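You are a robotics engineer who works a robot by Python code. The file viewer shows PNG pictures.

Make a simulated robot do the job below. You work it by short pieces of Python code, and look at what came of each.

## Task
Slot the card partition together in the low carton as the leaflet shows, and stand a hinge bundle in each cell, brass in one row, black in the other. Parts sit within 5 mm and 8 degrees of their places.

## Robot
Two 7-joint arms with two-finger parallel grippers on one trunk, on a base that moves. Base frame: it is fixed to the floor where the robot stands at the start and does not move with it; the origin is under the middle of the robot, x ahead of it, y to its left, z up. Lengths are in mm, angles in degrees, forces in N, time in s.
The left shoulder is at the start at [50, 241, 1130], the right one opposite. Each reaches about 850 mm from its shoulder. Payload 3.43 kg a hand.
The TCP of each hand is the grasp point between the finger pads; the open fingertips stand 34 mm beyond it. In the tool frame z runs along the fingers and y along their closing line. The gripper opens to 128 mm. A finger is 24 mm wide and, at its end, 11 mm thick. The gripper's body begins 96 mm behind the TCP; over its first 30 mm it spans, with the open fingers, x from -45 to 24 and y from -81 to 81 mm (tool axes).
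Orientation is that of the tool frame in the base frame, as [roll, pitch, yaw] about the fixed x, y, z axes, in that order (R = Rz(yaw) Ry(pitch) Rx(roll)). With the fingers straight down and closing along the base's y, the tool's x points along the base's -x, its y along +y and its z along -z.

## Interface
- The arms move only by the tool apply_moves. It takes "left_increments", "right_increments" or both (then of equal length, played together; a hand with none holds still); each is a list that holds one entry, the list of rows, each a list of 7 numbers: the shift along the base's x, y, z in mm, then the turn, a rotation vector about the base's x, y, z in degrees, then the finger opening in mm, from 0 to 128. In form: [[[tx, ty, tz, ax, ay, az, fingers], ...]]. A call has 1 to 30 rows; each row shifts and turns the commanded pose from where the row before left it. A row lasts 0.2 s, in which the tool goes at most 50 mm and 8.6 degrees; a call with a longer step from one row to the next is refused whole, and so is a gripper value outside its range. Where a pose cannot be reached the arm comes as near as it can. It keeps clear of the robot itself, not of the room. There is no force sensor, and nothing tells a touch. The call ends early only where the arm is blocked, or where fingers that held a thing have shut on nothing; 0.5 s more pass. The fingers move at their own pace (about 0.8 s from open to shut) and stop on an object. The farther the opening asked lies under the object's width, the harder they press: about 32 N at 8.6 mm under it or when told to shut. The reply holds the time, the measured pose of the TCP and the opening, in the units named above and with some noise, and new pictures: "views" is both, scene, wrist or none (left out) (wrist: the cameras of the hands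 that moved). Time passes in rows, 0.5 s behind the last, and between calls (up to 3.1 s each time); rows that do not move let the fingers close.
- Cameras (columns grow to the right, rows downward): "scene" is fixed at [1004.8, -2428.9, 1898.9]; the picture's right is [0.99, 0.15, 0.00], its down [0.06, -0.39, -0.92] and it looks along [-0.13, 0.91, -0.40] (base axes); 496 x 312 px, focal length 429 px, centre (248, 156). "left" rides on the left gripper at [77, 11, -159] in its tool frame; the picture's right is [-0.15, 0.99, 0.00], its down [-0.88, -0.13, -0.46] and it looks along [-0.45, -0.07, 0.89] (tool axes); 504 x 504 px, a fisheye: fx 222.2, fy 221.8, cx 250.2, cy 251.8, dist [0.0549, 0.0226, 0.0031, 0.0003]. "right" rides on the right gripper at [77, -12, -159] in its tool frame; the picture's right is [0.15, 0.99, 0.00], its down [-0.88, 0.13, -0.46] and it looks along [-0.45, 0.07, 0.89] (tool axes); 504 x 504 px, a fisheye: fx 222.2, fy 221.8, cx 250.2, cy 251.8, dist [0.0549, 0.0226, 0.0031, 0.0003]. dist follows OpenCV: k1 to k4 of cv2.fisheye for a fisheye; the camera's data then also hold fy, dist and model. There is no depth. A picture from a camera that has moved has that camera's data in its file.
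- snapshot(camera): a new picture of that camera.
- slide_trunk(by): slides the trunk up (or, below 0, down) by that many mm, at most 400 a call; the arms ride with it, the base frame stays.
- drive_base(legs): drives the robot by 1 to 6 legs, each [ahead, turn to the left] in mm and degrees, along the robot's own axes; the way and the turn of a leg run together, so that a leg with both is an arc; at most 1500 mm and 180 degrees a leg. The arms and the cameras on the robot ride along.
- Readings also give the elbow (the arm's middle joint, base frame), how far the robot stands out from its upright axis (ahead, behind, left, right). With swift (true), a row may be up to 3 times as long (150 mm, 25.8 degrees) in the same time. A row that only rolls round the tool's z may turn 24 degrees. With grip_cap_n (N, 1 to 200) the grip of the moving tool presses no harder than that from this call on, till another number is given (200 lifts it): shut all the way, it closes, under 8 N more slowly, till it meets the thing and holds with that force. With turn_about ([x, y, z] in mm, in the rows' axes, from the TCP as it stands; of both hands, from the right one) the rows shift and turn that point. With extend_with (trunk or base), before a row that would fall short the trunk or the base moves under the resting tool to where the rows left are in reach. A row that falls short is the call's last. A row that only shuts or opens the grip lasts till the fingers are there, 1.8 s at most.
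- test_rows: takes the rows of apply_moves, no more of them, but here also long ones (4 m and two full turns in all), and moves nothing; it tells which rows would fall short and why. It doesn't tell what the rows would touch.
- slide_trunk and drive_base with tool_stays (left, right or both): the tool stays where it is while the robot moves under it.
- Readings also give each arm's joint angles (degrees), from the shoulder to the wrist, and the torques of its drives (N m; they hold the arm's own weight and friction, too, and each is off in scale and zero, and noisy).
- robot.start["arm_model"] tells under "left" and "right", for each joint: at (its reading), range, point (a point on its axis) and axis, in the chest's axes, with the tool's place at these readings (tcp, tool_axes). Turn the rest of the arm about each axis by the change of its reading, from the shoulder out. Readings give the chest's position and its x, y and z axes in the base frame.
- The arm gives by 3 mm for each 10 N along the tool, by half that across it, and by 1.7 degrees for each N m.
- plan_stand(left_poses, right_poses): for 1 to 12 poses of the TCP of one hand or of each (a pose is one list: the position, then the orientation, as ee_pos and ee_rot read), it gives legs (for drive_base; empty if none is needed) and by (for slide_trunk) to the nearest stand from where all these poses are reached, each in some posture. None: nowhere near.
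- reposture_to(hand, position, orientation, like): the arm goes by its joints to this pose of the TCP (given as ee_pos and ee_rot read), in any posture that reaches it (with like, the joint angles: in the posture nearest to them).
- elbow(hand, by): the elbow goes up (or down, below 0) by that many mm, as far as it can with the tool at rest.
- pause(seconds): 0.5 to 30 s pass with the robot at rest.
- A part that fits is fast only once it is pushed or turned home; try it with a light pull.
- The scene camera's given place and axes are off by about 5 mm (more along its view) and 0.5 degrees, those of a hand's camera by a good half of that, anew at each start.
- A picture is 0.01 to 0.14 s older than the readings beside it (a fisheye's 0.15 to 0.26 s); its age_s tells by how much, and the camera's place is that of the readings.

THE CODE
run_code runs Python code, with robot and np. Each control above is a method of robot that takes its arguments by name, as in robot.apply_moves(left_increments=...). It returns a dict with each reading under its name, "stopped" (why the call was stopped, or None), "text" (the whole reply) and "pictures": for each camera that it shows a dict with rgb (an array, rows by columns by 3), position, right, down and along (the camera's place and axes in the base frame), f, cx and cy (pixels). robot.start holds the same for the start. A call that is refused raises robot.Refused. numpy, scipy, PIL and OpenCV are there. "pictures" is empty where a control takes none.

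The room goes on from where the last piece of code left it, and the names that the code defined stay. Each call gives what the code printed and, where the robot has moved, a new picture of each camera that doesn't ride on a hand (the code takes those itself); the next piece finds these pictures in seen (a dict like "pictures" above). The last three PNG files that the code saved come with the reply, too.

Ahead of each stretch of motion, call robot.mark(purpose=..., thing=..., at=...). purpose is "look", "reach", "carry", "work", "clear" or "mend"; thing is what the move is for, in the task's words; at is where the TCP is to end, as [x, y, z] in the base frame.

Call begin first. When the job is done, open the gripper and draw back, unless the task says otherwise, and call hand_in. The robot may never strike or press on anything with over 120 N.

Request:
begin()

```text
The code runs in /workdir/runs/start0.
time: 0.0
left_ee_pos: [304.0, -36.3, 1127.3]
left_ee_rot: [-179.9, 0.0, -180.0]
left_gripper_width: 127.9
left_joint angles: [122.6, 6.8, -79.4, 95.2, -56.0, 99.7, -85.4]
left_joint torques: [9.12, 2.7, 6.21, -2.69, -0.11, -0.05, 0.15]
left_elbow: [309.4, 256.4, 1300.0]
right_ee_pos: [237.7, -370.4, 1149.8]
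right_ee_rot: [-179.9, 0.0, 180.0]
right_gripper_width: 128.0
right_joint angles: [26.0, 115.8, 15.2, 119.2, 134.4, -111.3, 35.4]
right_joint torques: [3.29, 8.38, 3.64, -4.09, 0.0, -0.07, 0.07]
right_elbow: [11.6, -517.5, 1264.6]
trunk travel left (down, up): [-301.0, 100.0]
robot x, y, heading: [-0.4, -2.7, -0.0]
stands out: [373.0, 280.0, 311.0, 591.0]
chest position: [-0.0, 0.9, 1130.1]
chest axes: [[1.0, 0.0, 0.0], [0.0, 1.0, 0.0], [0.0, 0.0, 1.0]]
at 0 s; pictures: scene
```

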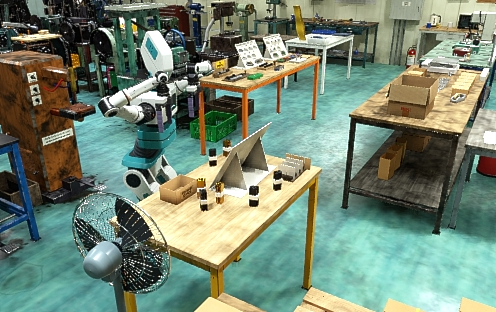

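```python
from PIL import Image
import cv2, json
print(robot.start.keys())
print(robot.start['arm_model'])
def save(p,name,s=1):
    im=Image.fromarray(p['rgb'])
    if s!=1: im=im.resize((int(im.width*s),int(im.height*s)),Image.LANCZOS)
    im.save(name)
P={}
for c in ['scene','left','right']:
    r=robot.snapshot(camera=c)
    p=r['pictures'][c]; P[c]=p
    print({k:v for k,v in p.items() if k!='rgb'})
    save(p,c+'.png',3 if c=='scene' else 2)
```

```text
dict_keys(['stopped', 'text', 'time', 'left_ee_pos', 'left_ee_rot', 'left_gripper_width', 'left_joint angles', 'left_joint torques', 'left_elbow', 'right_ee_pos', 'right_ee_rot', 'right_gripper_width', 'right_joint angles', 'right_joint torques', 'right_elbow', 'trunk travel left (down, up)', 'robot x, y, heading', 'stands out', 'chest position', 'chest axes', 'pictures', 'arm_model'])
{'left': {'at': [122.6, 6.8, -79.36, 95.15, -55.95, 99.68, -85.45], 'range': [[-66.0, 170.0], [-23.0, 147.0], [-147.0, 147.0], [2.0, 144.0], [-164.0, 164.0], [-115.0, 115.0], [-172.0, 172.0]], 'point': [[50.0, 176.7, 0.0], [50.0, 241.1, 0.0], [127.8, 252.2, 49.7], [309.3, 258.4, 170.2], [318.6, 164.6, 197.5], [303.0, -35.8, 232.1], [303.0, -35.9, 177.1]], 'axis': [[0.0, -1.0, 0.0], [-0.5387, 0.0, 0.8425], [-0.8366, -0.1185, -0.5349], [0.5479, -0.1834, -0.8162], [0.0765, 0.9826, -0.1694], [0.997, -0.0775, 0.0007], [-0.0006, 0.0014, 1.0]], 'slides': [False, False, False, False, False, False, False], 'tcp': [303.2, -36.1, -3.9], 'tool_axes': [[-1.0, -0.0019, -0.0006], [-0.0019, 1.0, -0.0014], [0.0006, -0.0014, -1.0]]}, 'right': {'at': [25.97, 115.84, 15.24, 119.19, 134.44, -111.28, 35.41], 'range': [[-66.0, 170.0], [-23.0, 147.0], [-147.0, 147.0], [2.0, 144.0], [-164.0, 164.0], [-115.0, 115.0], [-172.0, 172.0]], 'point': [[50.0, -176.8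, 0.0], [50.0, -241.2, 0.0], [32.3, -324.9, 36.4], [6.1, -517.9, 134.2], [83.2, -480.7, 182.1], [238.2, -370.8, 256.2], [238.2, -370.7, 201.2]], 'axis': [[0.0, -1.0, 0.0], [-0.899, 0.0, -0.4379], [-0.1908, -0.9001, 0.3918], [-0.6166, 0.4205, 0.6656], [0.7598, 0.539, 0.3635], [0.5787, -0.8155, -0.0005], [0.0002, 0.0008, -1.0]], 'slides': [False, False, False, False, False, False, False], 'tcp': [238.2, -370.6, 20.2], 'tool_axes': [[-1.0, 0.0007, -0.0002], [0.0007, 1.0, 0.0008], [0.0002, 0.0008, -1.0]]}}
{'position': array([ 1004.8, -2428.9,  1898.9]), 'right': array([0.9893, 0.146 , 0.    ]), 'down': array([ 0.0578, -0.392 , -0.9182]), 'along': array([-0.134 ,  0.9083, -0.3962]), 'f': 428.6, 'cx': 248.0, 'cy': 156.0, 'age_s': 0.075}
{'position': array([ 226.8,  -25.4, 1283.6]), 'right': array([ 1.442e-01,  9.895e-01, -9.000e-04]), 'down': array([ 0.8798, -0.1279,  0.4577]), 'along': array([ 0.4529, -0.0668, -0.8891]), 'f': 222.2, 'cx': 250.2, 'cy': 251.8, 'fy': 221.8, 'dist': array([0.0549, 0.0226, 0.0031, 0.0003]), 'model': 'fisheye', 'age_s': 0.224}
{'position': array([ 159.5, -382. , 1309.2]), 'right': array([-1.461e-01,  9.892e-01,  9.000e-04]), 'down': array([0.8812, 0.1297, 0.4546]), 'along': array([ 0.4497,  0.0672, -0.8907]), 'f': 222.2, 'cx': 250.2, 'cy': 251.8, 'fy': 221.8, 'dist': array([0.0549, 0.0226, 0.0031, 0.0003]), 'model': 'fisheye', 'age_s': 0.219}
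at 0 s; pictures: scene.png, left.png, right.png
```

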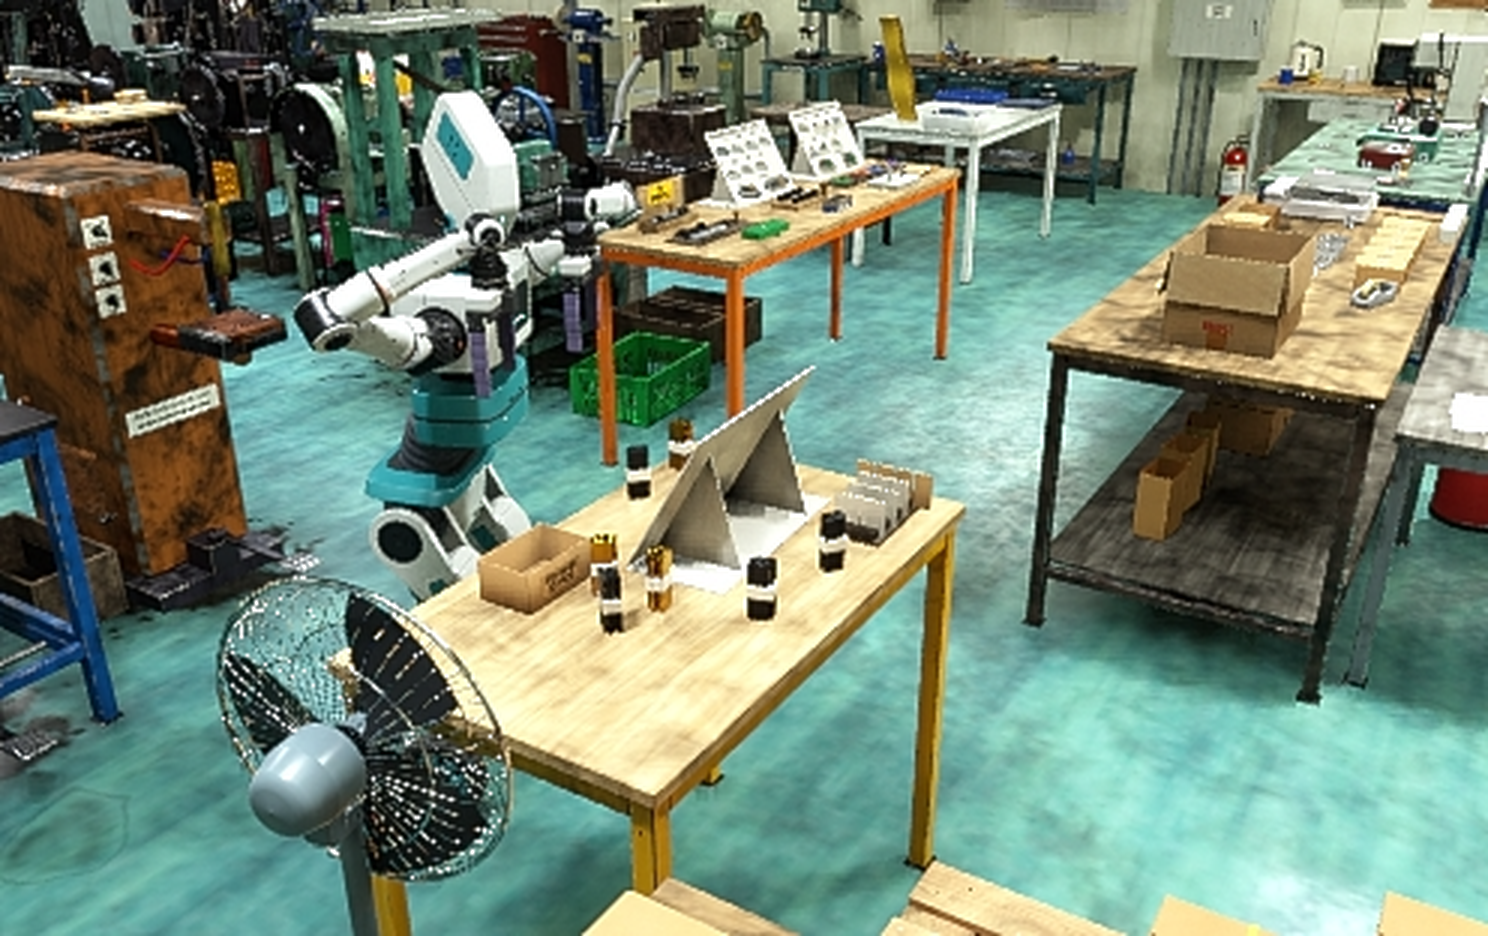

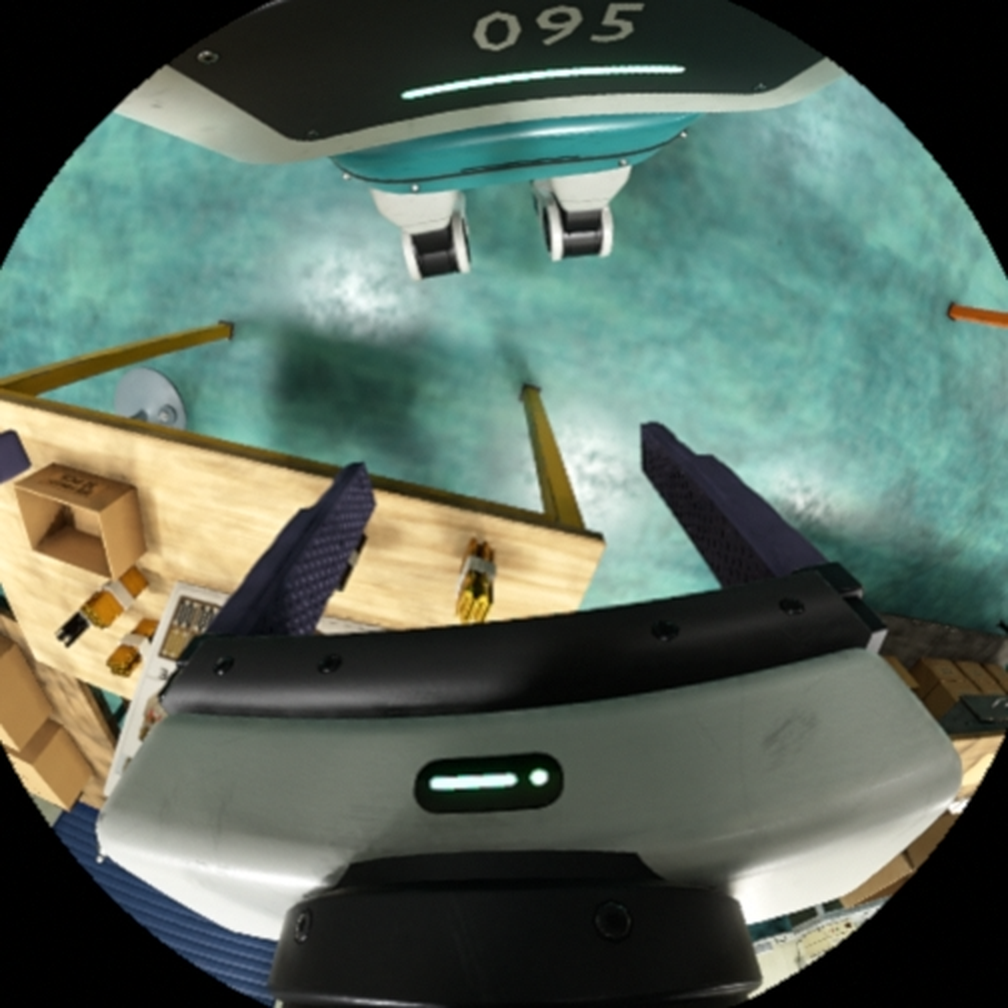

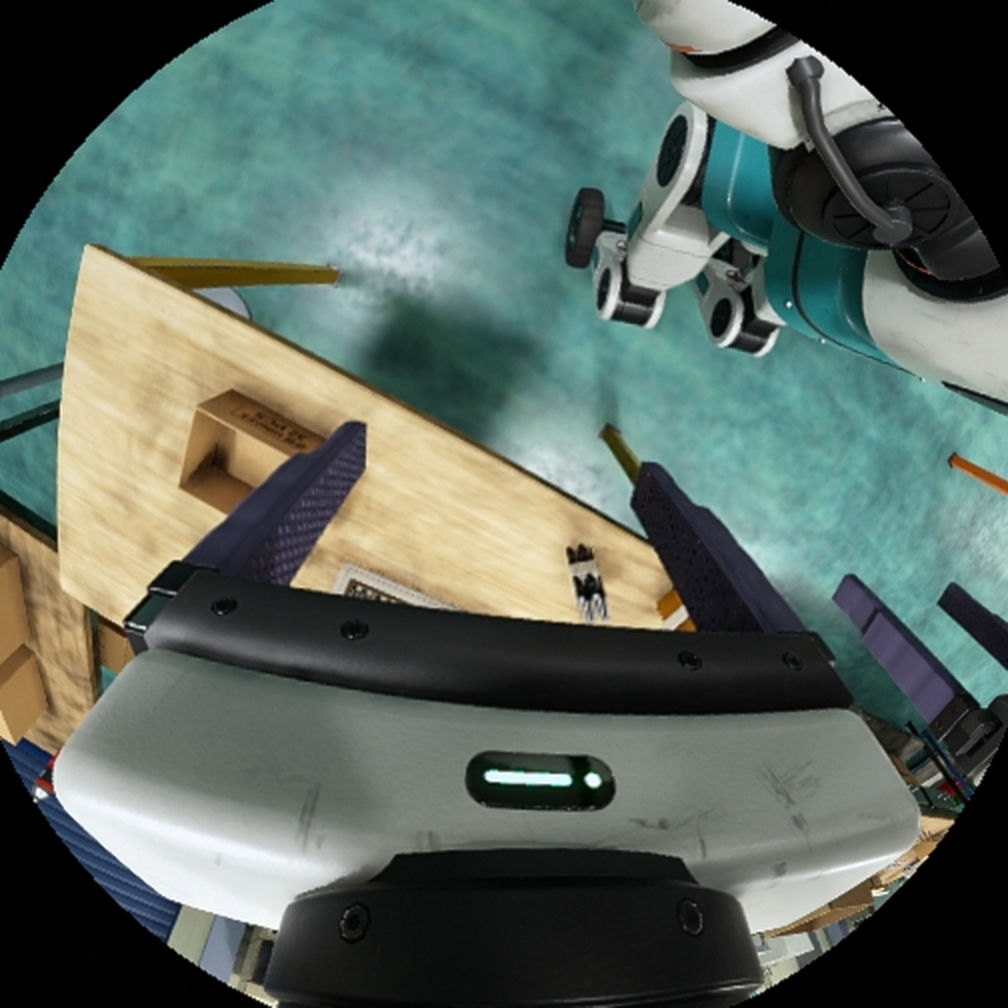

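```python
from scipy.spatial.transform import Rotation as Rot
from scipy.optimize import least_squares
np.set_printoptions(precision=1,suppress=True,linewidth=150)
def camR(p): return np.array([p['right'],p['down'],p['along']],float)
def ray(p,u,v):
    x=(u-p['cx'])/p['f']; y=(v-p['cy'])/p.get('fy',p['f'])
    if p.get('model')=='fisheye':
        k=p['dist']; td=np.hypot(x,y); t=td
        for i in range(20):
            f=t*(1+k[0]*t**2+k[1]*t**4+k[2]*t**6+k[3]*t**8)-td
            d=1+3*k[0]*t**2+5*k[1]*t**4+7*k[2]*t**6+9*k[3]*t**8
            t-=f/d
        s=np.sin(t)/max(td,1e-9); c=np.array([x*s,y*s,np.cos(t)])
    else:
        c=np.array([x,y,1.]); c/=np.linalg.norm(c)
    d=camR(p).T@c
    return np.array(p['position'],float), d/np.linalg.norm(d)
def proj(p,X):
    X=np.asarray(X,float); c=(X-np.array(p['position']))@camR(p).T
    if p.get('model')=='fisheye':
        k=p['dist']; r=np.hypot(c[...,0],c[...,1]); t=np.arctan2(r,c[...,2])
        td=t*(1+k[0]*t**2+k[1]*t**4+k[2]*t**6+k[3]*t**8); s=td/np.maximum(r,1e-9)
        return np.stack([p['cx']+p['f']*c[...,0]*s,p['cy']+p['fy']*c[...,1]*s],-1)
    return np.stack([p['cx']+p['f']*c[...,0]/c[...,2],p['cy']+p['f']*c[...,1]/c[...,2]],-1)
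def onz(p,u,v,z):
    o,d=ray(p,u,v); return o+d*(z-o[2])/d[2]
def tri(obs):
    A=np.zeros((3,3));b=np.zeros(3)
    for p,u,v in obs:
        o,d=ray(p,u,v); M=np.eye(3)-np.outer(d,d); A+=M;b+=M@o
    X=np.linalg.solve(A,b)
    return X,[proj(p,X)-np.array([u,v]) for p,u,v in obs]
def crop(p,name,x0,y0,x1,y1,s):
    im=Image.fromarray(p['rgb']).crop((x0,y0,x1,y1)); im.resize((int(im.width*s),int(im.height*s)),Image.BICUBIC).save(name)
def h(u,s): return (u+.5)/s-.5
print(tri([(P['left'],h(603,2),h(539,2)),(P['scene'],h(692,3),h(445,3))]))
print('corner near right',tri([(P['right'],h(86,2),h(245,2)),(P['scene'],h(330,3),h(660,3))]))
print('leg near-left foot',tri([(P['left'],h(530,2),h(390,2)),(P['right'],h(609,2),h(430,2))]))
print('leg near-right foot',tri([(P['left'],h(228,2),h(330,2)),(P['right'],h(335,2),h(274,2))]))
print('carton top', tri([(P['left'],h(15,2),h(489,2)),(P['right'],h(196,2),h(408,2)),(P['scene'],h(478,3),h(561,3))]))
print('carton top', tri([(P['left'],h(33,2),h(546,2)),(P['right'],h(180,2),h(486,2)),(P['scene'],h(532,3),h(574,3))]))
print('carton bot', tri([(P['left'],h(54,2),h(463,2)),(P['right'],h(231,2),h(390,2)),(P['scene'],h(481,3),h(598,3))]))
crop(P['scene'],'c.png',140,110,340,230,7)
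```

```text
(array([516.5,  56.4, 856.4]), [array([2. , 3.6]), array([-1.2,  0.9])])
corner near right (array([ 130.2, -864.1,  862.3]), [array([1.6, 2.9]), array([-1.7, -0.4])])
leg near-left foot (array([522.5,  17.4, -18.1]), [array([ 0. , -0.5]), array([-0.2,  0.5])])
leg near-right foot (array([ 159.8, -861.8,    3. ]), [array([-0.1, -0.6]), array([-0.2,  0.7])])
carton top (array([ 296.3, -658.4,  933.6]), [array([-0.7,  0.4]), array([2.7, 4.3]), array([-1.9,  0.4])])
carton top (array([ 387.4, -692.8,  932.4]), [array([0.8, 3.2]), array([3.5, 4.1]), array([-4. ,  0.9])])
carton bot (array([ 293.5, -657.8,  864.3]), [array([-0.7,  1.5]), array([3.1, 3.1]), array([-2.2,  0.5])])
at 0 s; pictures: c.png
```

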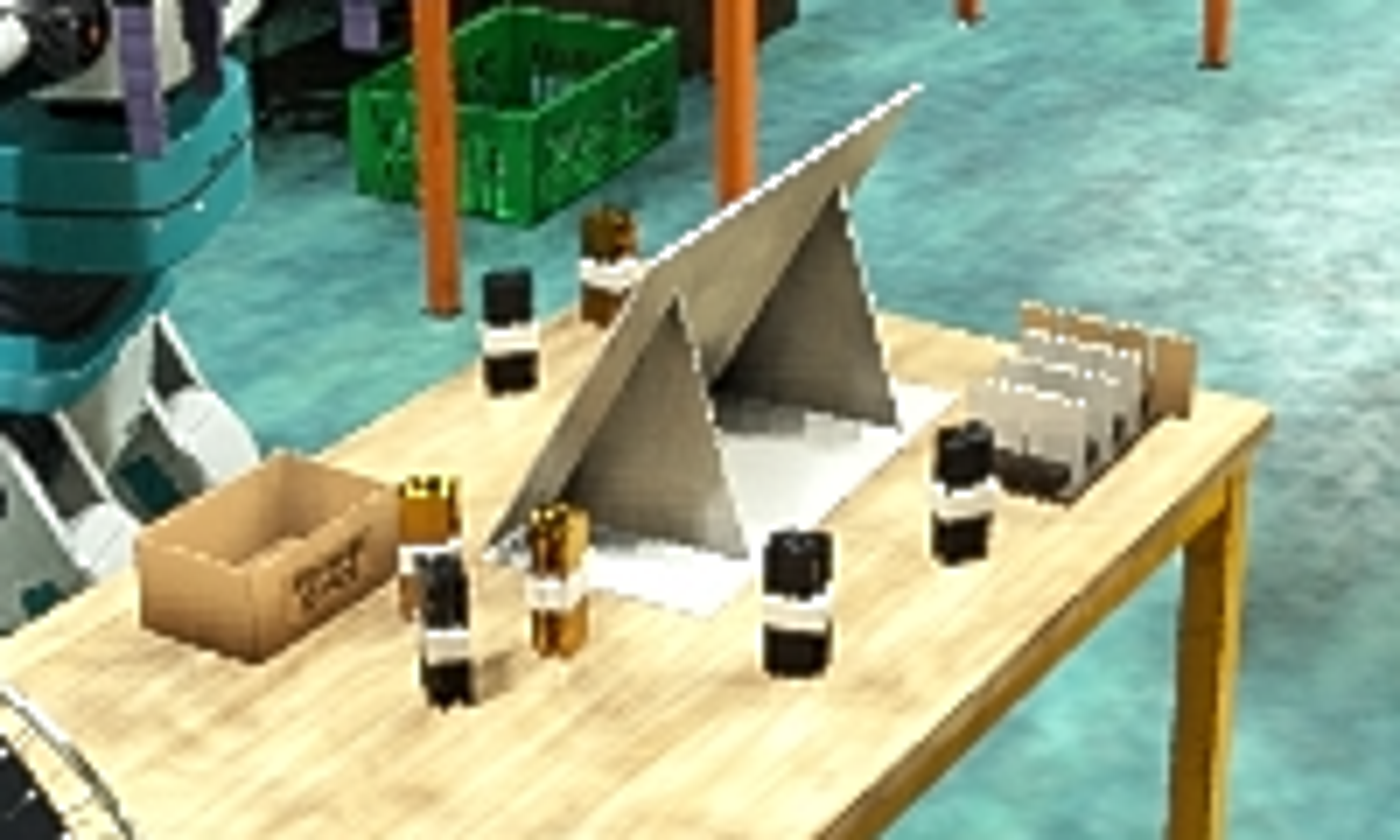

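```python
S=P['scene']
def sc(u,v,z=860): return onz(S,140+h(u,7),110+h(v,7),z)
pts={'black1':(512,388),'brass1':(608,320),'brass2':(428,612),'black2':(448,700),'brass3':(560,650),'black3':(797,668),'black4':(960,556),
'rack_near':(1070,502),'rack_far':(1190,420),'rack_l':(975,485),'leaf_a':(480,556),'leaf_b':(700,615),'leaf_c':(957,397),'cartonA':(141,625),'cartonB':(255,662),'tabFL':(1272,412)}
for k,v in pts.items(): print(k,sc(*v))
print('tab far right',onz(S,h(650,3),h(797,3),860))
print('tab near right',onz(S,h(330,3),h(660,3),860))
def ortho(p,x0,x1,y0,y1,z,res,name=None):
    # picture: up=+x, left=+y
    xs=np.arange(x1,x0,-res); ys=np.arange(y1,y0,-res)
    G=np.stack(np.meshgrid(xs,ys,indexing='ij')+(np.full((len(xs),len(ys)),z),),-1) if isinstance(np.meshgrid(xs,ys),tuple) else np.stack(list(np.meshgrid(xs,ys,indexing='ij'))+[np.full((len(xs),len(ys)),z)],-1)
    uv=proj(p,G).astype(np.float32)
    im=cv2.remap(p['rgb'],uv[...,0],uv[...,1],cv2.INTER_CUBIC)
    if name: Image.fromarray(im).save(name)
    return im
ortho(S,0,1300,-1300,300,860,1.3,'o.png')
crop(P['left'],'c.png',0,190,170,420,5)
```

```text
black1 [ 469.1 -208.4  860. ]
brass1 [520.7 -55.6 860. ]
brass2 [ 494.8 -594.4  860. ]
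black2 [ 538.5 -712.5  860. ]
brass3 [ 599.5 -634.4  860. ]
black3 [ 766.7 -635.1  860. ]
black4 [ 864.  -453.2  860. ]
rack_near [ 940.1 -352.1  860. ]
rack_far [1029.1 -189.1  860. ]
rack_l [ 865.5 -333.4  860. ]
leaf_a [ 511.8 -505.2  860. ]
leaf_b [ 688.  -570.4  860. ]
leaf_c [ 837.6 -172.1  860. ]
cartonA [ 298.  -642.7  860. ]
cartonB [ 393.7 -681.8  860. ]
tabFL [1095.3 -163.8  860. ]
tab far right [  687.8 -1114.6   860. ]
tab near right [ 137.3 -862.6  860. ]
at 0 s; pictures: o.png, c.png
```

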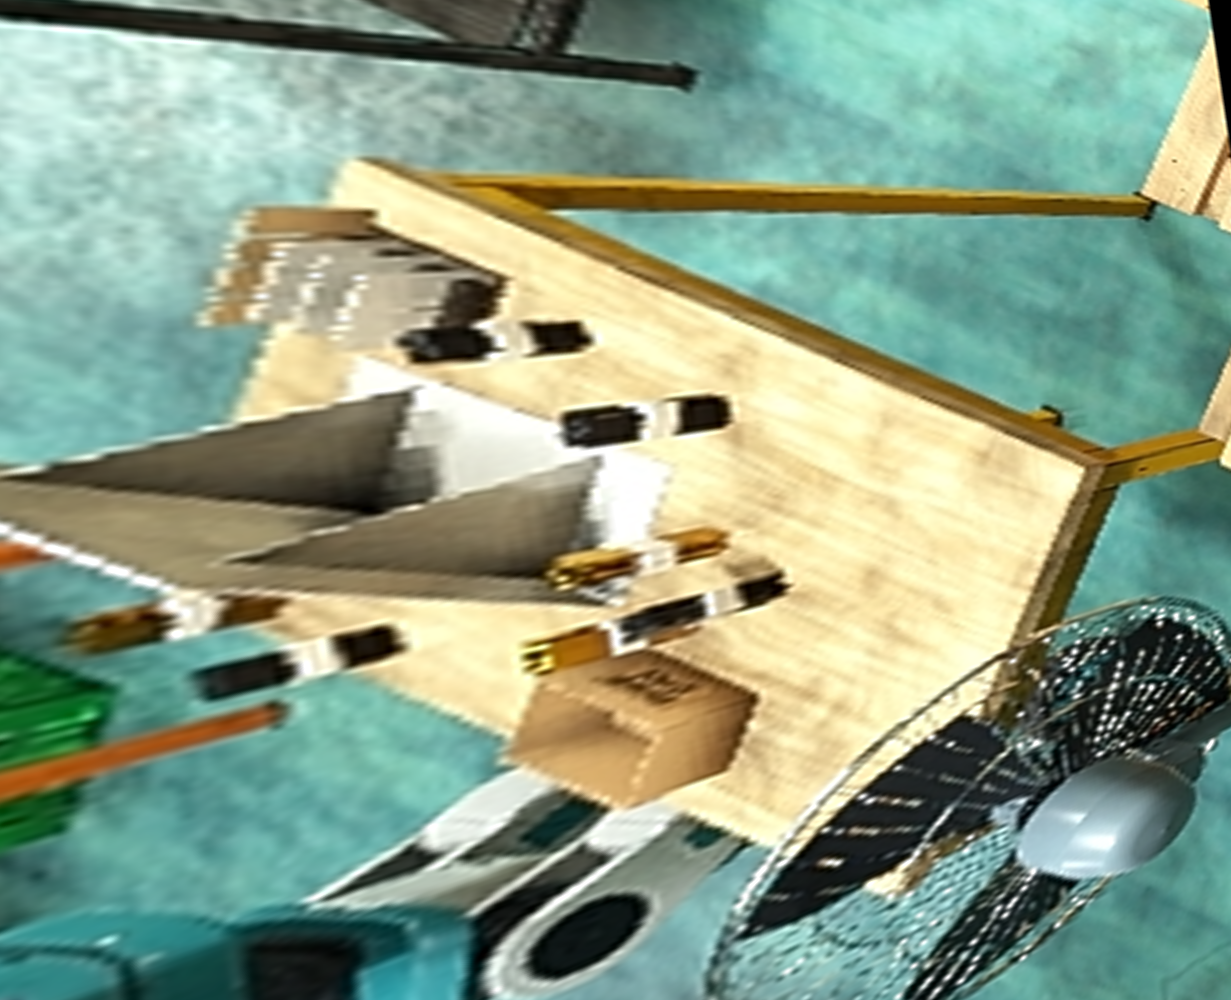

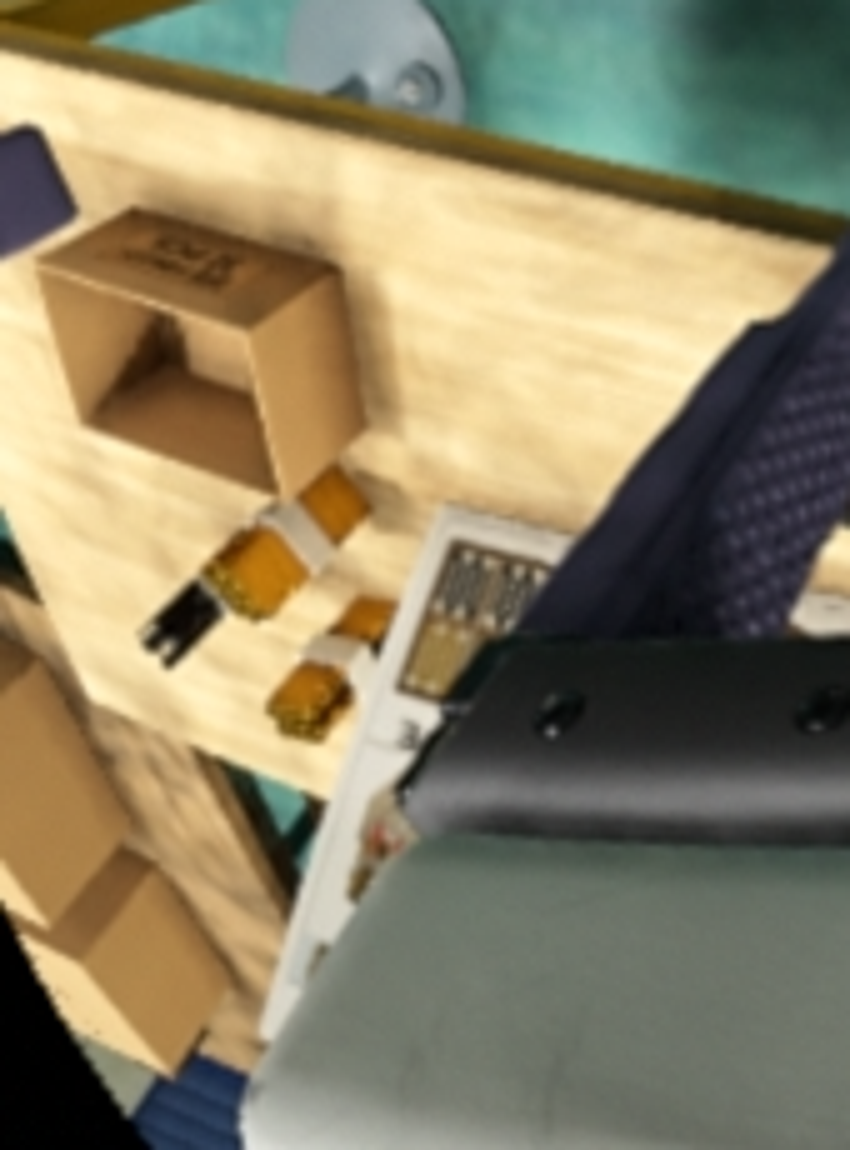

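```python
L,Rr=P['left'],P['right']
def t2(a,b): return tri([(L,h(a[0],2),h(a[1],2)),(Rr,h(b[0],2),h(b[1],2))])
print('screw1',t2((346,176),(789,304)))
print('screw2',t2((415,188),(824,341)))
print('screw3',t2((623,162),(922,379)))
print('kneeR',t2((440,276),(628,324)))
print('kneeL',t2((582,256),(740,350)))
print('wheel',onz(Rr,h(585,2),h(228,2),80),onz(Rr,h(563,2),h(228,2),80),onz(Rr,h(575,2),h(268,2),80))
T0=np.array([520,56.]); ang=np.radians(-22.7); U=np.array([np.cos(ang),np.sin(ang),0]); V=np.array([-np.sin(ang),np.cos(ang),0]); Z=np.array([0,0,1.])
def toT(X): X=np.asarray(X,float); d=X-np.array([*T0,0]); return np.array([d@U,d@V,d[2]])
def frT(u,v,z): return np.array([*T0,0])+u*U+v*V+z*Z
def onplane(p,u,v,X0,n):
    o,d=ray(p,u,v); return o+d*((X0-o)@n)/(d@n)
for k,v in pts.items(): print(k,toT(sc(*v)))
print('leaf top R',toT(onplane(S,140+h(645,7),110+h(270,7),sc(480,556),V)))
print('leaf top L',toT(onplane(S,140+h(920,7),110+h(88,7),sc(957,397),V)))
print('brown top',toT(onplane(S,140+h(1195,7),110+h(340,7),sc(1190,420),V)),toT(onplane(S,140+h(1022,7),110+h(303,7),sc(1190,420),V)))
print('bundle top',toT(onplane(S,140+h(797,7),110+h(535,7),sc(797,668),V)))
print('robot',toT([0,0,0]))
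crop(S,'c.png',90,20,230,220,6)
```

```text
screw1 (array([ 114.7, -126.3,  929.4]), [array([-0.1, -1.8]), array([-0.8,  1.3])])
screw2 (array([136.4, -76.2, 930.2]), [array([-0. , -1.8]), array([-0.8,  1.2])])
screw3 (array([135.7,  79.8, 925.5]), [array([ 0.2, -1.6]), array([-0.7,  0.9])])
kneeR (array([ 179.7, -130.5,  435.8]), [array([ 0. , -0.9]), array([-0.3,  0.8])])
kneeL (array([177.2, 132. , 416.2]), [array([ 0.1, -1.1]), array([-0.4,  0.9])])
wheel [ -45.2 -191.5   80. ] [ -34.  -247.9   80. ] [  64.1 -198.9   80. ]
black1 [  55.1 -263.5  860. ]
brass1 [  43.7 -102.6  860. ]
brass2 [ 227.8 -609.8  860. ]
black2 [ 313.7 -701.8  860. ]
brass3 [ 339.8 -606.3  860. ]
black3 [ 494.3 -542.4  860. ]
black4 [ 513.9 -337.   860. ]
rack_near [ 545.1 -214.4  860. ]
rack_far [564.3 -29.7 860. ]
rack_l [ 469.  -225.9  860. ]
leaf_a [ 209.  -520.9  860. ]
leaf_b [ 396.7 -513.   860. ]
leaf_c [381.  -87.9 860. ]
cartonA [  64.9 -730.3  860. ]
cartonB [ 168.2 -729.3  860. ]
tabFL [615.5  19.3 860. ]
leaf top R [ 359.7 -520.9 1121.1]
leaf top L [ 339.9  -87.9 1122.2]
brown top [564.2 -29.7 931.1] [409.2 -29.7 929.6]
bundle top [ 493.7 -542.4  963. ]
robot [-458.1 -252.3    0. ]
at 0 s; pictures: c.png
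```

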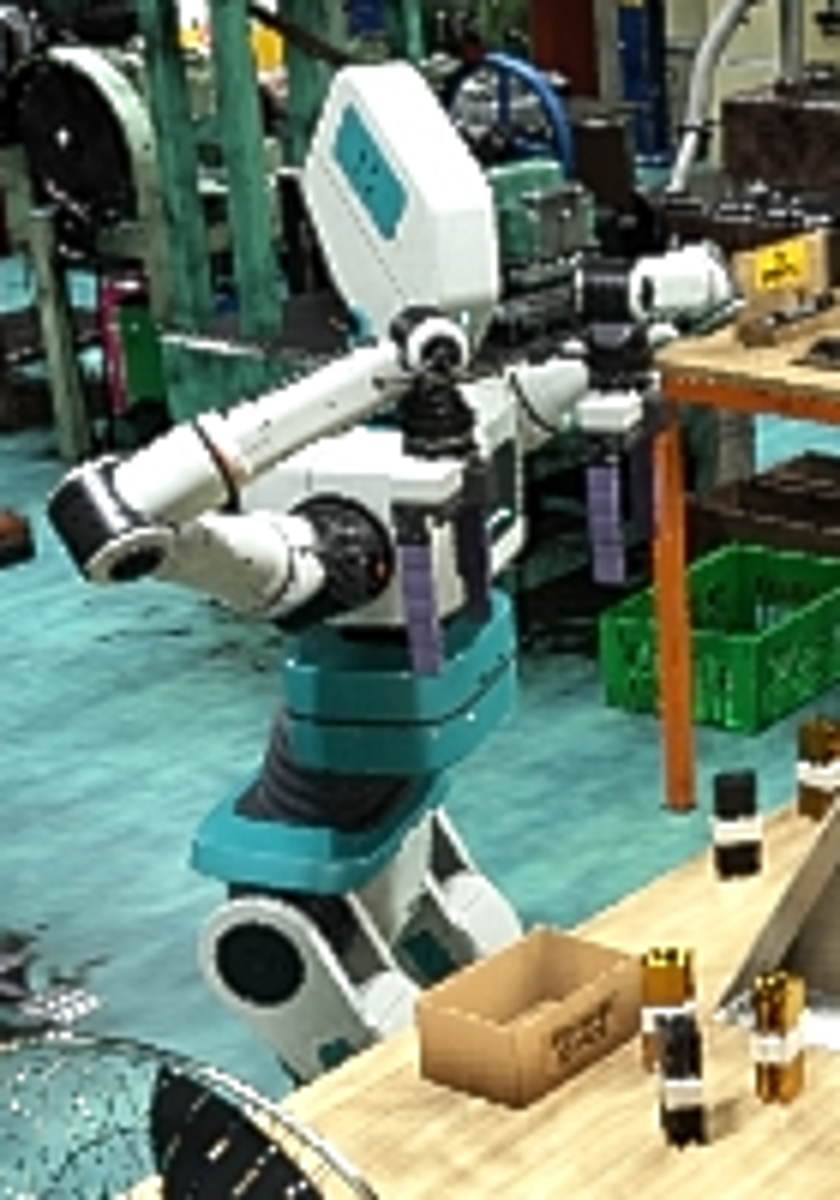

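```python
for nm,uv in {'mach corner':(246,535),'mach base':(348,555),'mach base2':(130,610),'crate':(620,445),'orange leg':(610,462)}.items(): print(nm,onz(S,h(uv[0],3),h(uv[1],3),0))
m=onz(S,h(246,3),h(560,3),0)
print('mach arm',onplane(S,h(287,3),h(325,3),m,np.array([0,1,0.])),onplane(S,h(287,3),h(325,3),m+[0,-200,0],np.array([0,1,0.])))
print('fan',onz(L,h(150,2),h(402,2),20))
AM=robot.start['arm_model']
def fk(hand,q):
    m=AM[hand]; R=np.eye(3); t=np.zeros(3); pts=[]
    for i in range(7):
        a=np.array(m['axis'][i]); a/=np.linalg.norm(a); p=np.array(m['point'][i])
        pts.append(R@p+t)
        Ri=Rot.from_rotvec(a*np.radians(q[i]-m['at'][i])).as_matrix()
        t=R@(p-Ri@p)+t; R=R@Ri
    return R@np.array(m['tcp'])+t, R@np.array(m['tool_axes']).T, np.array(pts)
def Rz(a): return Rot.from_euler('z',a,degrees=True).as_matrix()
RD=np.diag([-1.,1,-1])
def down(yaw): return Rz(yaw)@RD   # yaw 0: camera on the -x side
def ik(hand,X,R,chest,head,q0,ez=None):
    Xc=Rz(-head)@(np.array(X)-chest); Rc=Rz(-head)@R
    lo,hi=np.array(AM[hand]['range']).T
    def f(q):
        x,r,p=fk(hand,q)
        e=[x-Xc,300*Rot.from_matrix(r@Rc.T).as_rotvec(),0.01*(q-q0)]
        if ez is not None: e.append([0.02*(p[3][2]+chest[2]-ez)])
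        return np.concatenate(e)
    s=least_squares(f,np.clip(q0,lo+.1,hi-.1),bounds=(lo,hi))
    x,r,p=fk(hand,s.x)
    return s.x,np.linalg.norm(s.fun[:6]),p@Rz(head).T+chest
ch=frT(-195,-445,1230); hd=-59
print(ch)
q0=np.array(AM['left']['at'])
TA=-22.7
for nm,(u,v,z,yw) in {'long':(487,-30,945,0),'g1':(500,-90,945,0),'g3':(500,-205,945,0),'black4':(514,-337,975,0),'black3':(494,-542,975,0),'black2':(314,-702,975,0),'cart':(115,-654,945,0),'cart90':(115,-654,945,-90),'brass1':(43,-103,975,90),'black1':(55,-263,975,0)}.items():
    q,e,p=ik('left',frT(u,v,z),down(TA+yw),ch,hd,q0,1400)
    print(nm,q,round(e,1),'elbow',toT(p[3]))
```

```text
mach corner [-1200.9  1132.7     0. ]
mach base [-802.7 1044.3    0. ]
mach base2 [-1291.4   611.1     0. ]
crate [-153.7 2086.8    0. ]
orange leg [-151.4 1916.     0. ]
mach arm [-852.5  963.5  793.4] [-743.   763.5  858.5]
fan [  309.  -1250.4    20. ]
[ 168.4 -279.3 1230. ]
long [ 122.6   92.8 -130.1   62.1  -89.5   81.7 -172. ] 17.8 elbow [ 177.3  -34.2 1219.1]
g1 [ 128.9   83.1 -147.    60.   -76.8   76.5 -170.6] 0.1 elbow [ 208.   -61.5 1246.9]
g3 [ 124.6   73.7 -147.    71.1  -72.9   71.3 -153.8] 0.0 elbow [ 234.7  -96.  1271.5]
black4 [ 119.7   54.  -147.    67.6  -60.2   68.9 -144.5] 0.0 elbow [ 273.2 -186.4 1310. ]
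black3 [ 108.7   23.5 -147.    50.   -42.    68.6 -135.9] 0.1 elbow [ 280.  -353.6 1306.8]
black2 [ 115.8    1.1 -147.    66.1  -35.3   59.4 -109. ] 0.0 elbow [ 216.2 -453.8 1349.8]
cart [ 124.4   -1.4 -135.4  106.3  -56.7   43.   -65.6] 0.0 elbow [ 187.7 -453.6 1393.1]
cart90 [ 123.2   -0.2 -134.1  106.4  -58.9   44.4 -154.2] 0.0 elbow [ 194.  -450.8 1388.2]
brass1 [   6.2  147.  -107.5  144.    13.7    6.5 -172. ] 43.4 elbow [  70.8 -111.9 1477.5]
black1 [  36.7  122.8  -66.4  144.   -76.9   58.9 -124.5] 122.2 elbow [  79.8  -12.2 1357.4]
at 0 s; pictures: none, as the robot has not moved
```

```python
def show(r):
    print(r['text'])
robot.mark(purpose='reach',thing='card partition strips in the rack',at=[294,-558,1227])
r=robot.slide_trunk(by=100); print(r['stopped'],r['chest position'],r['stands out'])
r=robot.drive_base(legs=[[0,-59],[320,0]]); show(r)
def snap(c):
    r=robot.snapshot(camera=c); p=r['pictures'][c]; p['r']={k:v for k,v in r.items() if k not in('pictures','text')}; p['hand']=c; return p
L1=snap('left'); R1=snap('right'); save(L1,'l.png',2); save(R1,'r.png',2)
print(L1['r'].keys())
```

```text
None [0.6, 0.4, 1229.8] [373.0, 280.0, 311.0, 592.0]
time: 6.6
left_ee_pos: [281.2, -544.8, 1225.8]
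left_ee_rot: [-179.9, 0.1, 120.9]
left_gripper_width: 127.9
left_joint angles: [122.6, 6.8, -79.3, 95.1, -55.9, 99.7, -85.5]
left_joint torques: [9.39, 2.28, 5.97, -2.56, -0.19, -0.11, 0.21]
left_elbow: [539.1, -401.1, 1398.9]
right_ee_pos: [-38.7, -661.1, 1250.3]
right_ee_rot: [-180.0, 0.2, 120.7]
right_gripper_width: 128.0
right_joint angles: [25.9, 115.8, 15.5, 119.1, 134.5, -111.4, 35.4]
right_joint torques: [3.58, 7.3, 3.48, -3.58, -0.14, -0.03, 0.11]
right_elbow: [-284.1, -532.7, 1364.7]
trunk travel left (down, up): [-401.0, 0.0]
robot x, y, heading: [157.1, -268.9, -59.1]
stands out: [372.0, 280.0, 311.0, 591.0]
chest position: [156.9, -265.3, 1230.3]
chest axes: [[0.5116, -0.8592, 0.0009], [0.8592, 0.5116, 0.0], [-0.0005, 0.0008, 1.0]]
dict_keys(['stopped', 'taken'])
at 7 s; pictures: scene, l.png, r.png
```

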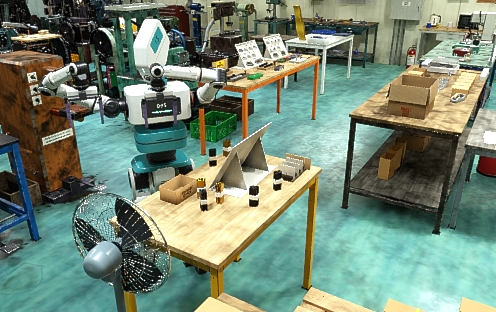

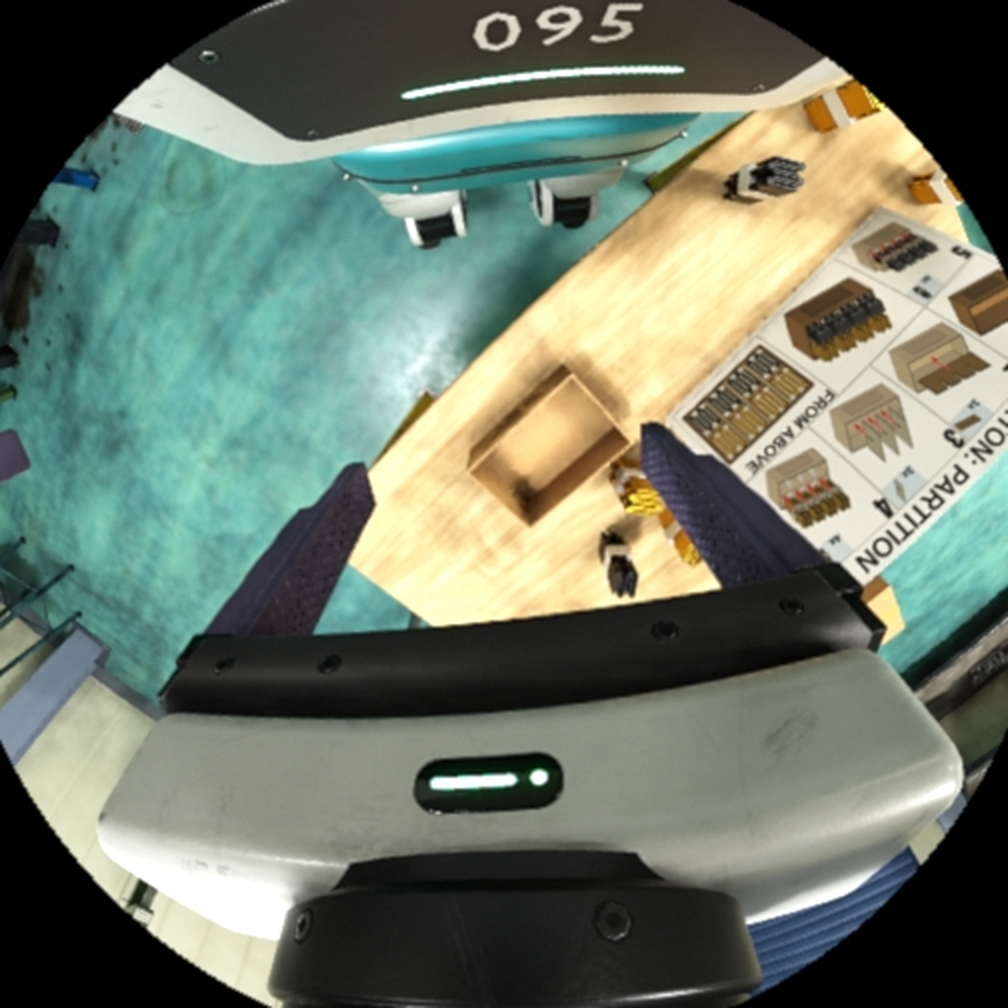

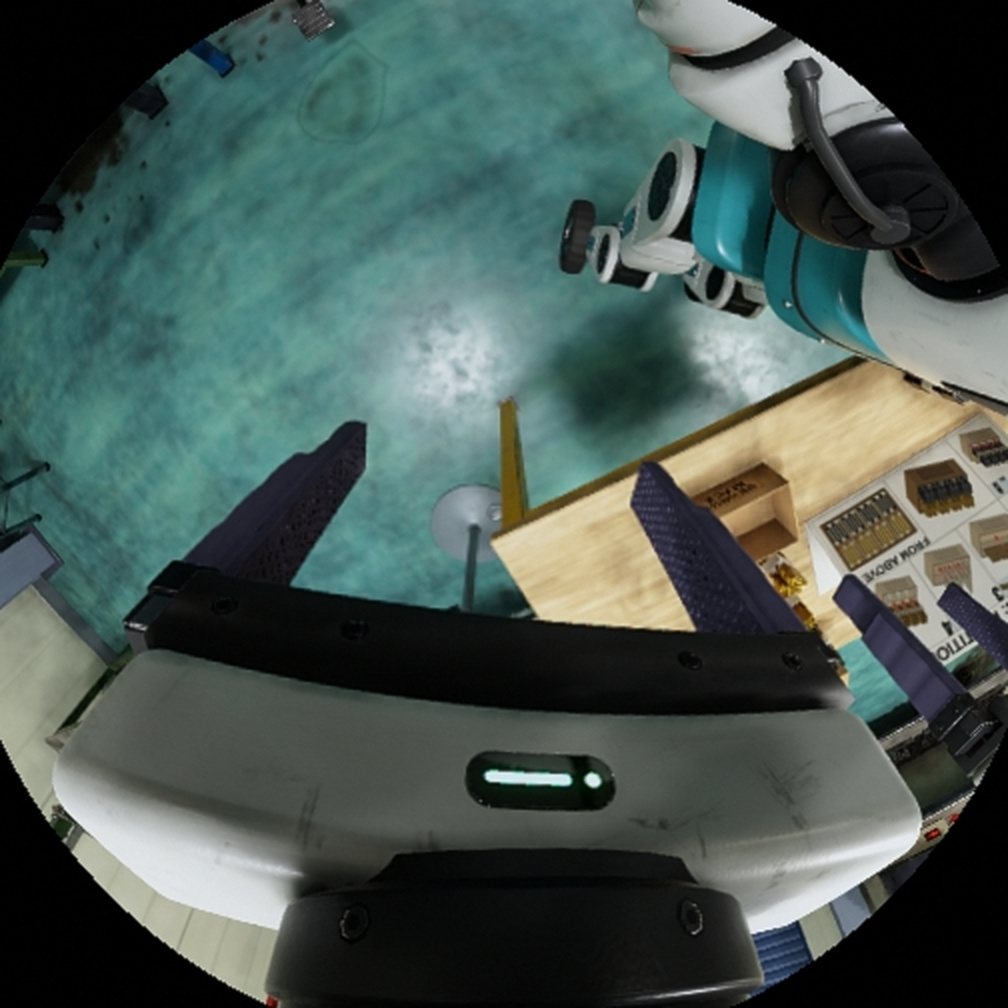

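```python
last=r
def snapn(c,n=6):
    ps=[robot.snapshot(camera=c)['pictures'][c] for i in range(n)]
    p=dict(ps[-1]); p['hand']=c
    p['rgb']=np.clip(np.mean([q['rgb'].astype(float) for q in ps],0)+.5,0,255).astype(np.uint8)
    for k in ['position','right','down','along']: p[k]=np.mean([q[k] for q in ps],0)
    p['sd']=np.std([q['position'] for q in ps],0)
    return p
L1=snapn('left'); print(L1['position'],L1['sd'])
R1=snapn('right')
def planeview(p,O,ex,ey,w,hh,res,name=None):
    a=np.arange(0,w,res); b=np.arange(0,hh,res)
    G=O+b[:,None,None]*ey+a[None,:,None]*ex
    uv=proj(p,G).astype(np.float32)
    im=cv2.remap(p['rgb'],uv[...,0],uv[...,1],cv2.INTER_LANCZOS4)
    if name: Image.fromarray(im).save(name)
    return im
ey=frT(205,0,860)-frT(350,0,1121); ey/=np.linalg.norm(ey)
planeview(L1,frT(350,-60,1121)-20*ey,-V,ey,500,350,0.35,'l.png');
```

```text
[ 253.9 -472.2 1385.1] [0. 0. 0.]
at 7 s; pictures: l.png
```

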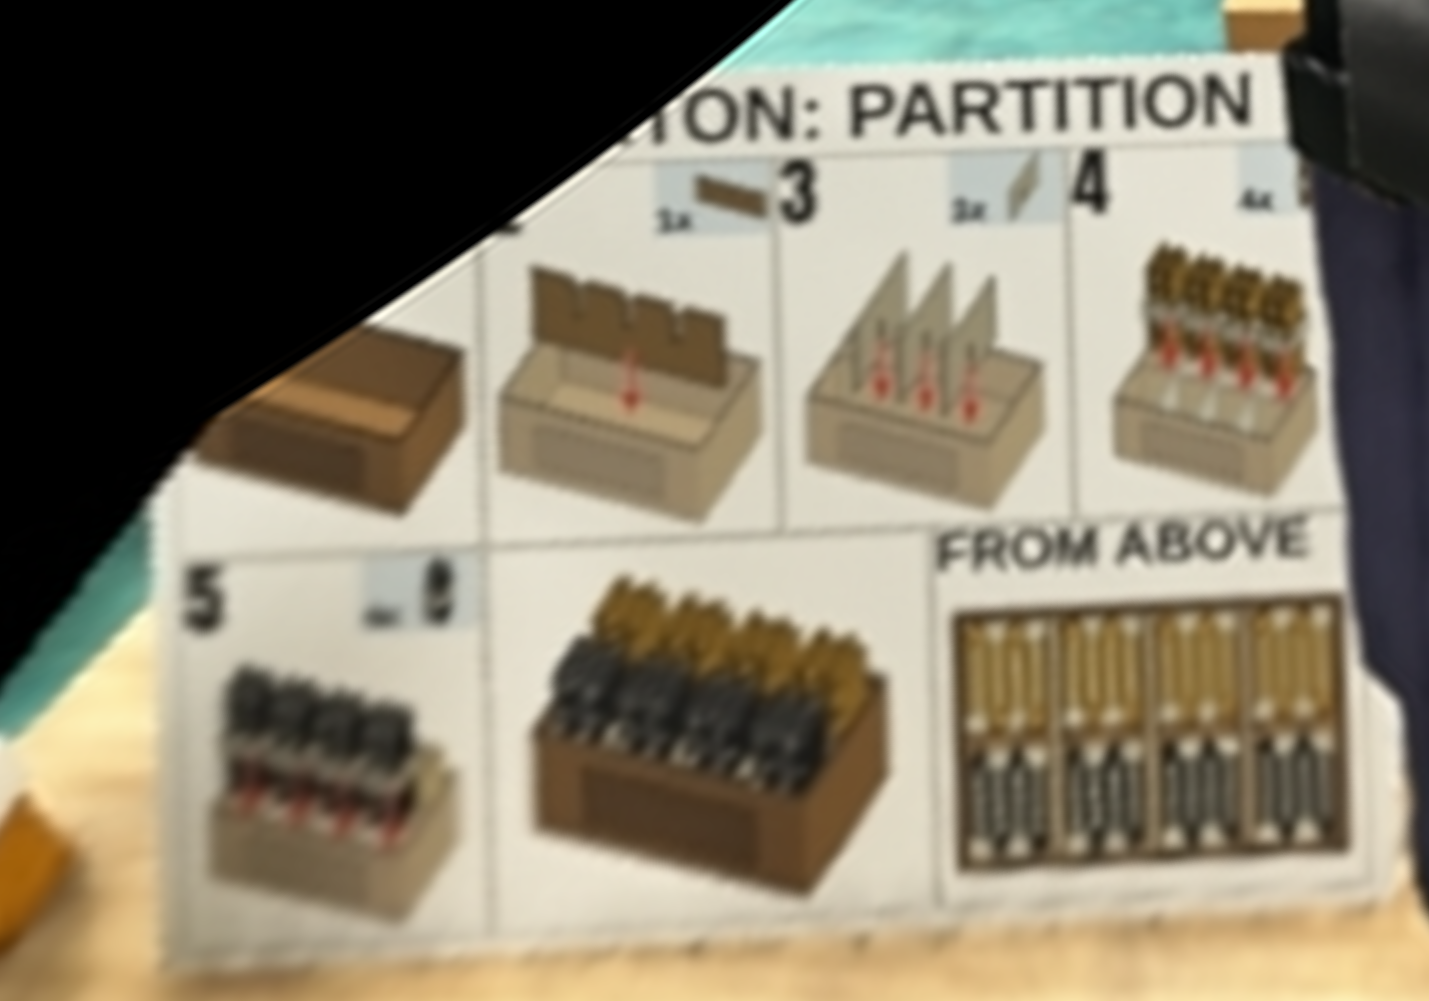

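```python
for i in range(3):
    r=robot.snapshot(camera='left'); print(r['text'],r['taken'],r['pictures']['left']['position'],r['pictures']['left']['along']*1000)
def top(p,u0,u1,v0,v1,z,res,name=None,grid=0):
    im=planeview(p,frT(u1,v1,z),-V,-U,v1-v0,u1-u0,res).copy()
    if grid:
        for u in np.arange(np.ceil(u0/grid)*grid,u1,grid):
            y=int(round((u1-u)/res)); cv2.putText(im,'%d'%u,(2,y),0,0.45,(255,0,0),1)
            for v in np.arange(np.ceil(v0/grid)*grid,v1,grid):
                x=int(round((v1-v)/res)); cv2.drawMarker(im,(x,y),(0,0,255),cv2.MARKER_CROSS,6,1)
        for v in np.arange(np.ceil(v0/grid)*grid,v1,grid):
            cv2.putText(im,'%d'%v,(int((v1-v)/res)-15,12),0,0.45,(255,0,0),1)
    if name: Image.fromarray(im).save(name)
    return im
top(L1,-50,650,-1050,50,860,0.8,'l.png',100)
crop(L1,'c.png',220,170,370,310,8)
print(toT(last['chest position']))
```

```text
taken  [ 253.9 -472.2 1385.1] [ 174.7 -422.5 -889.4]
taken  [ 253.9 -472.2 1385.1] [ 174.7 -422.5 -889.4]
taken  [ 253.9 -472.2 1385.1] [ 174.7 -422.5 -889.4]
[-211.  -436.5 1230.3]
at 7 s; pictures: l.png, c.png
```

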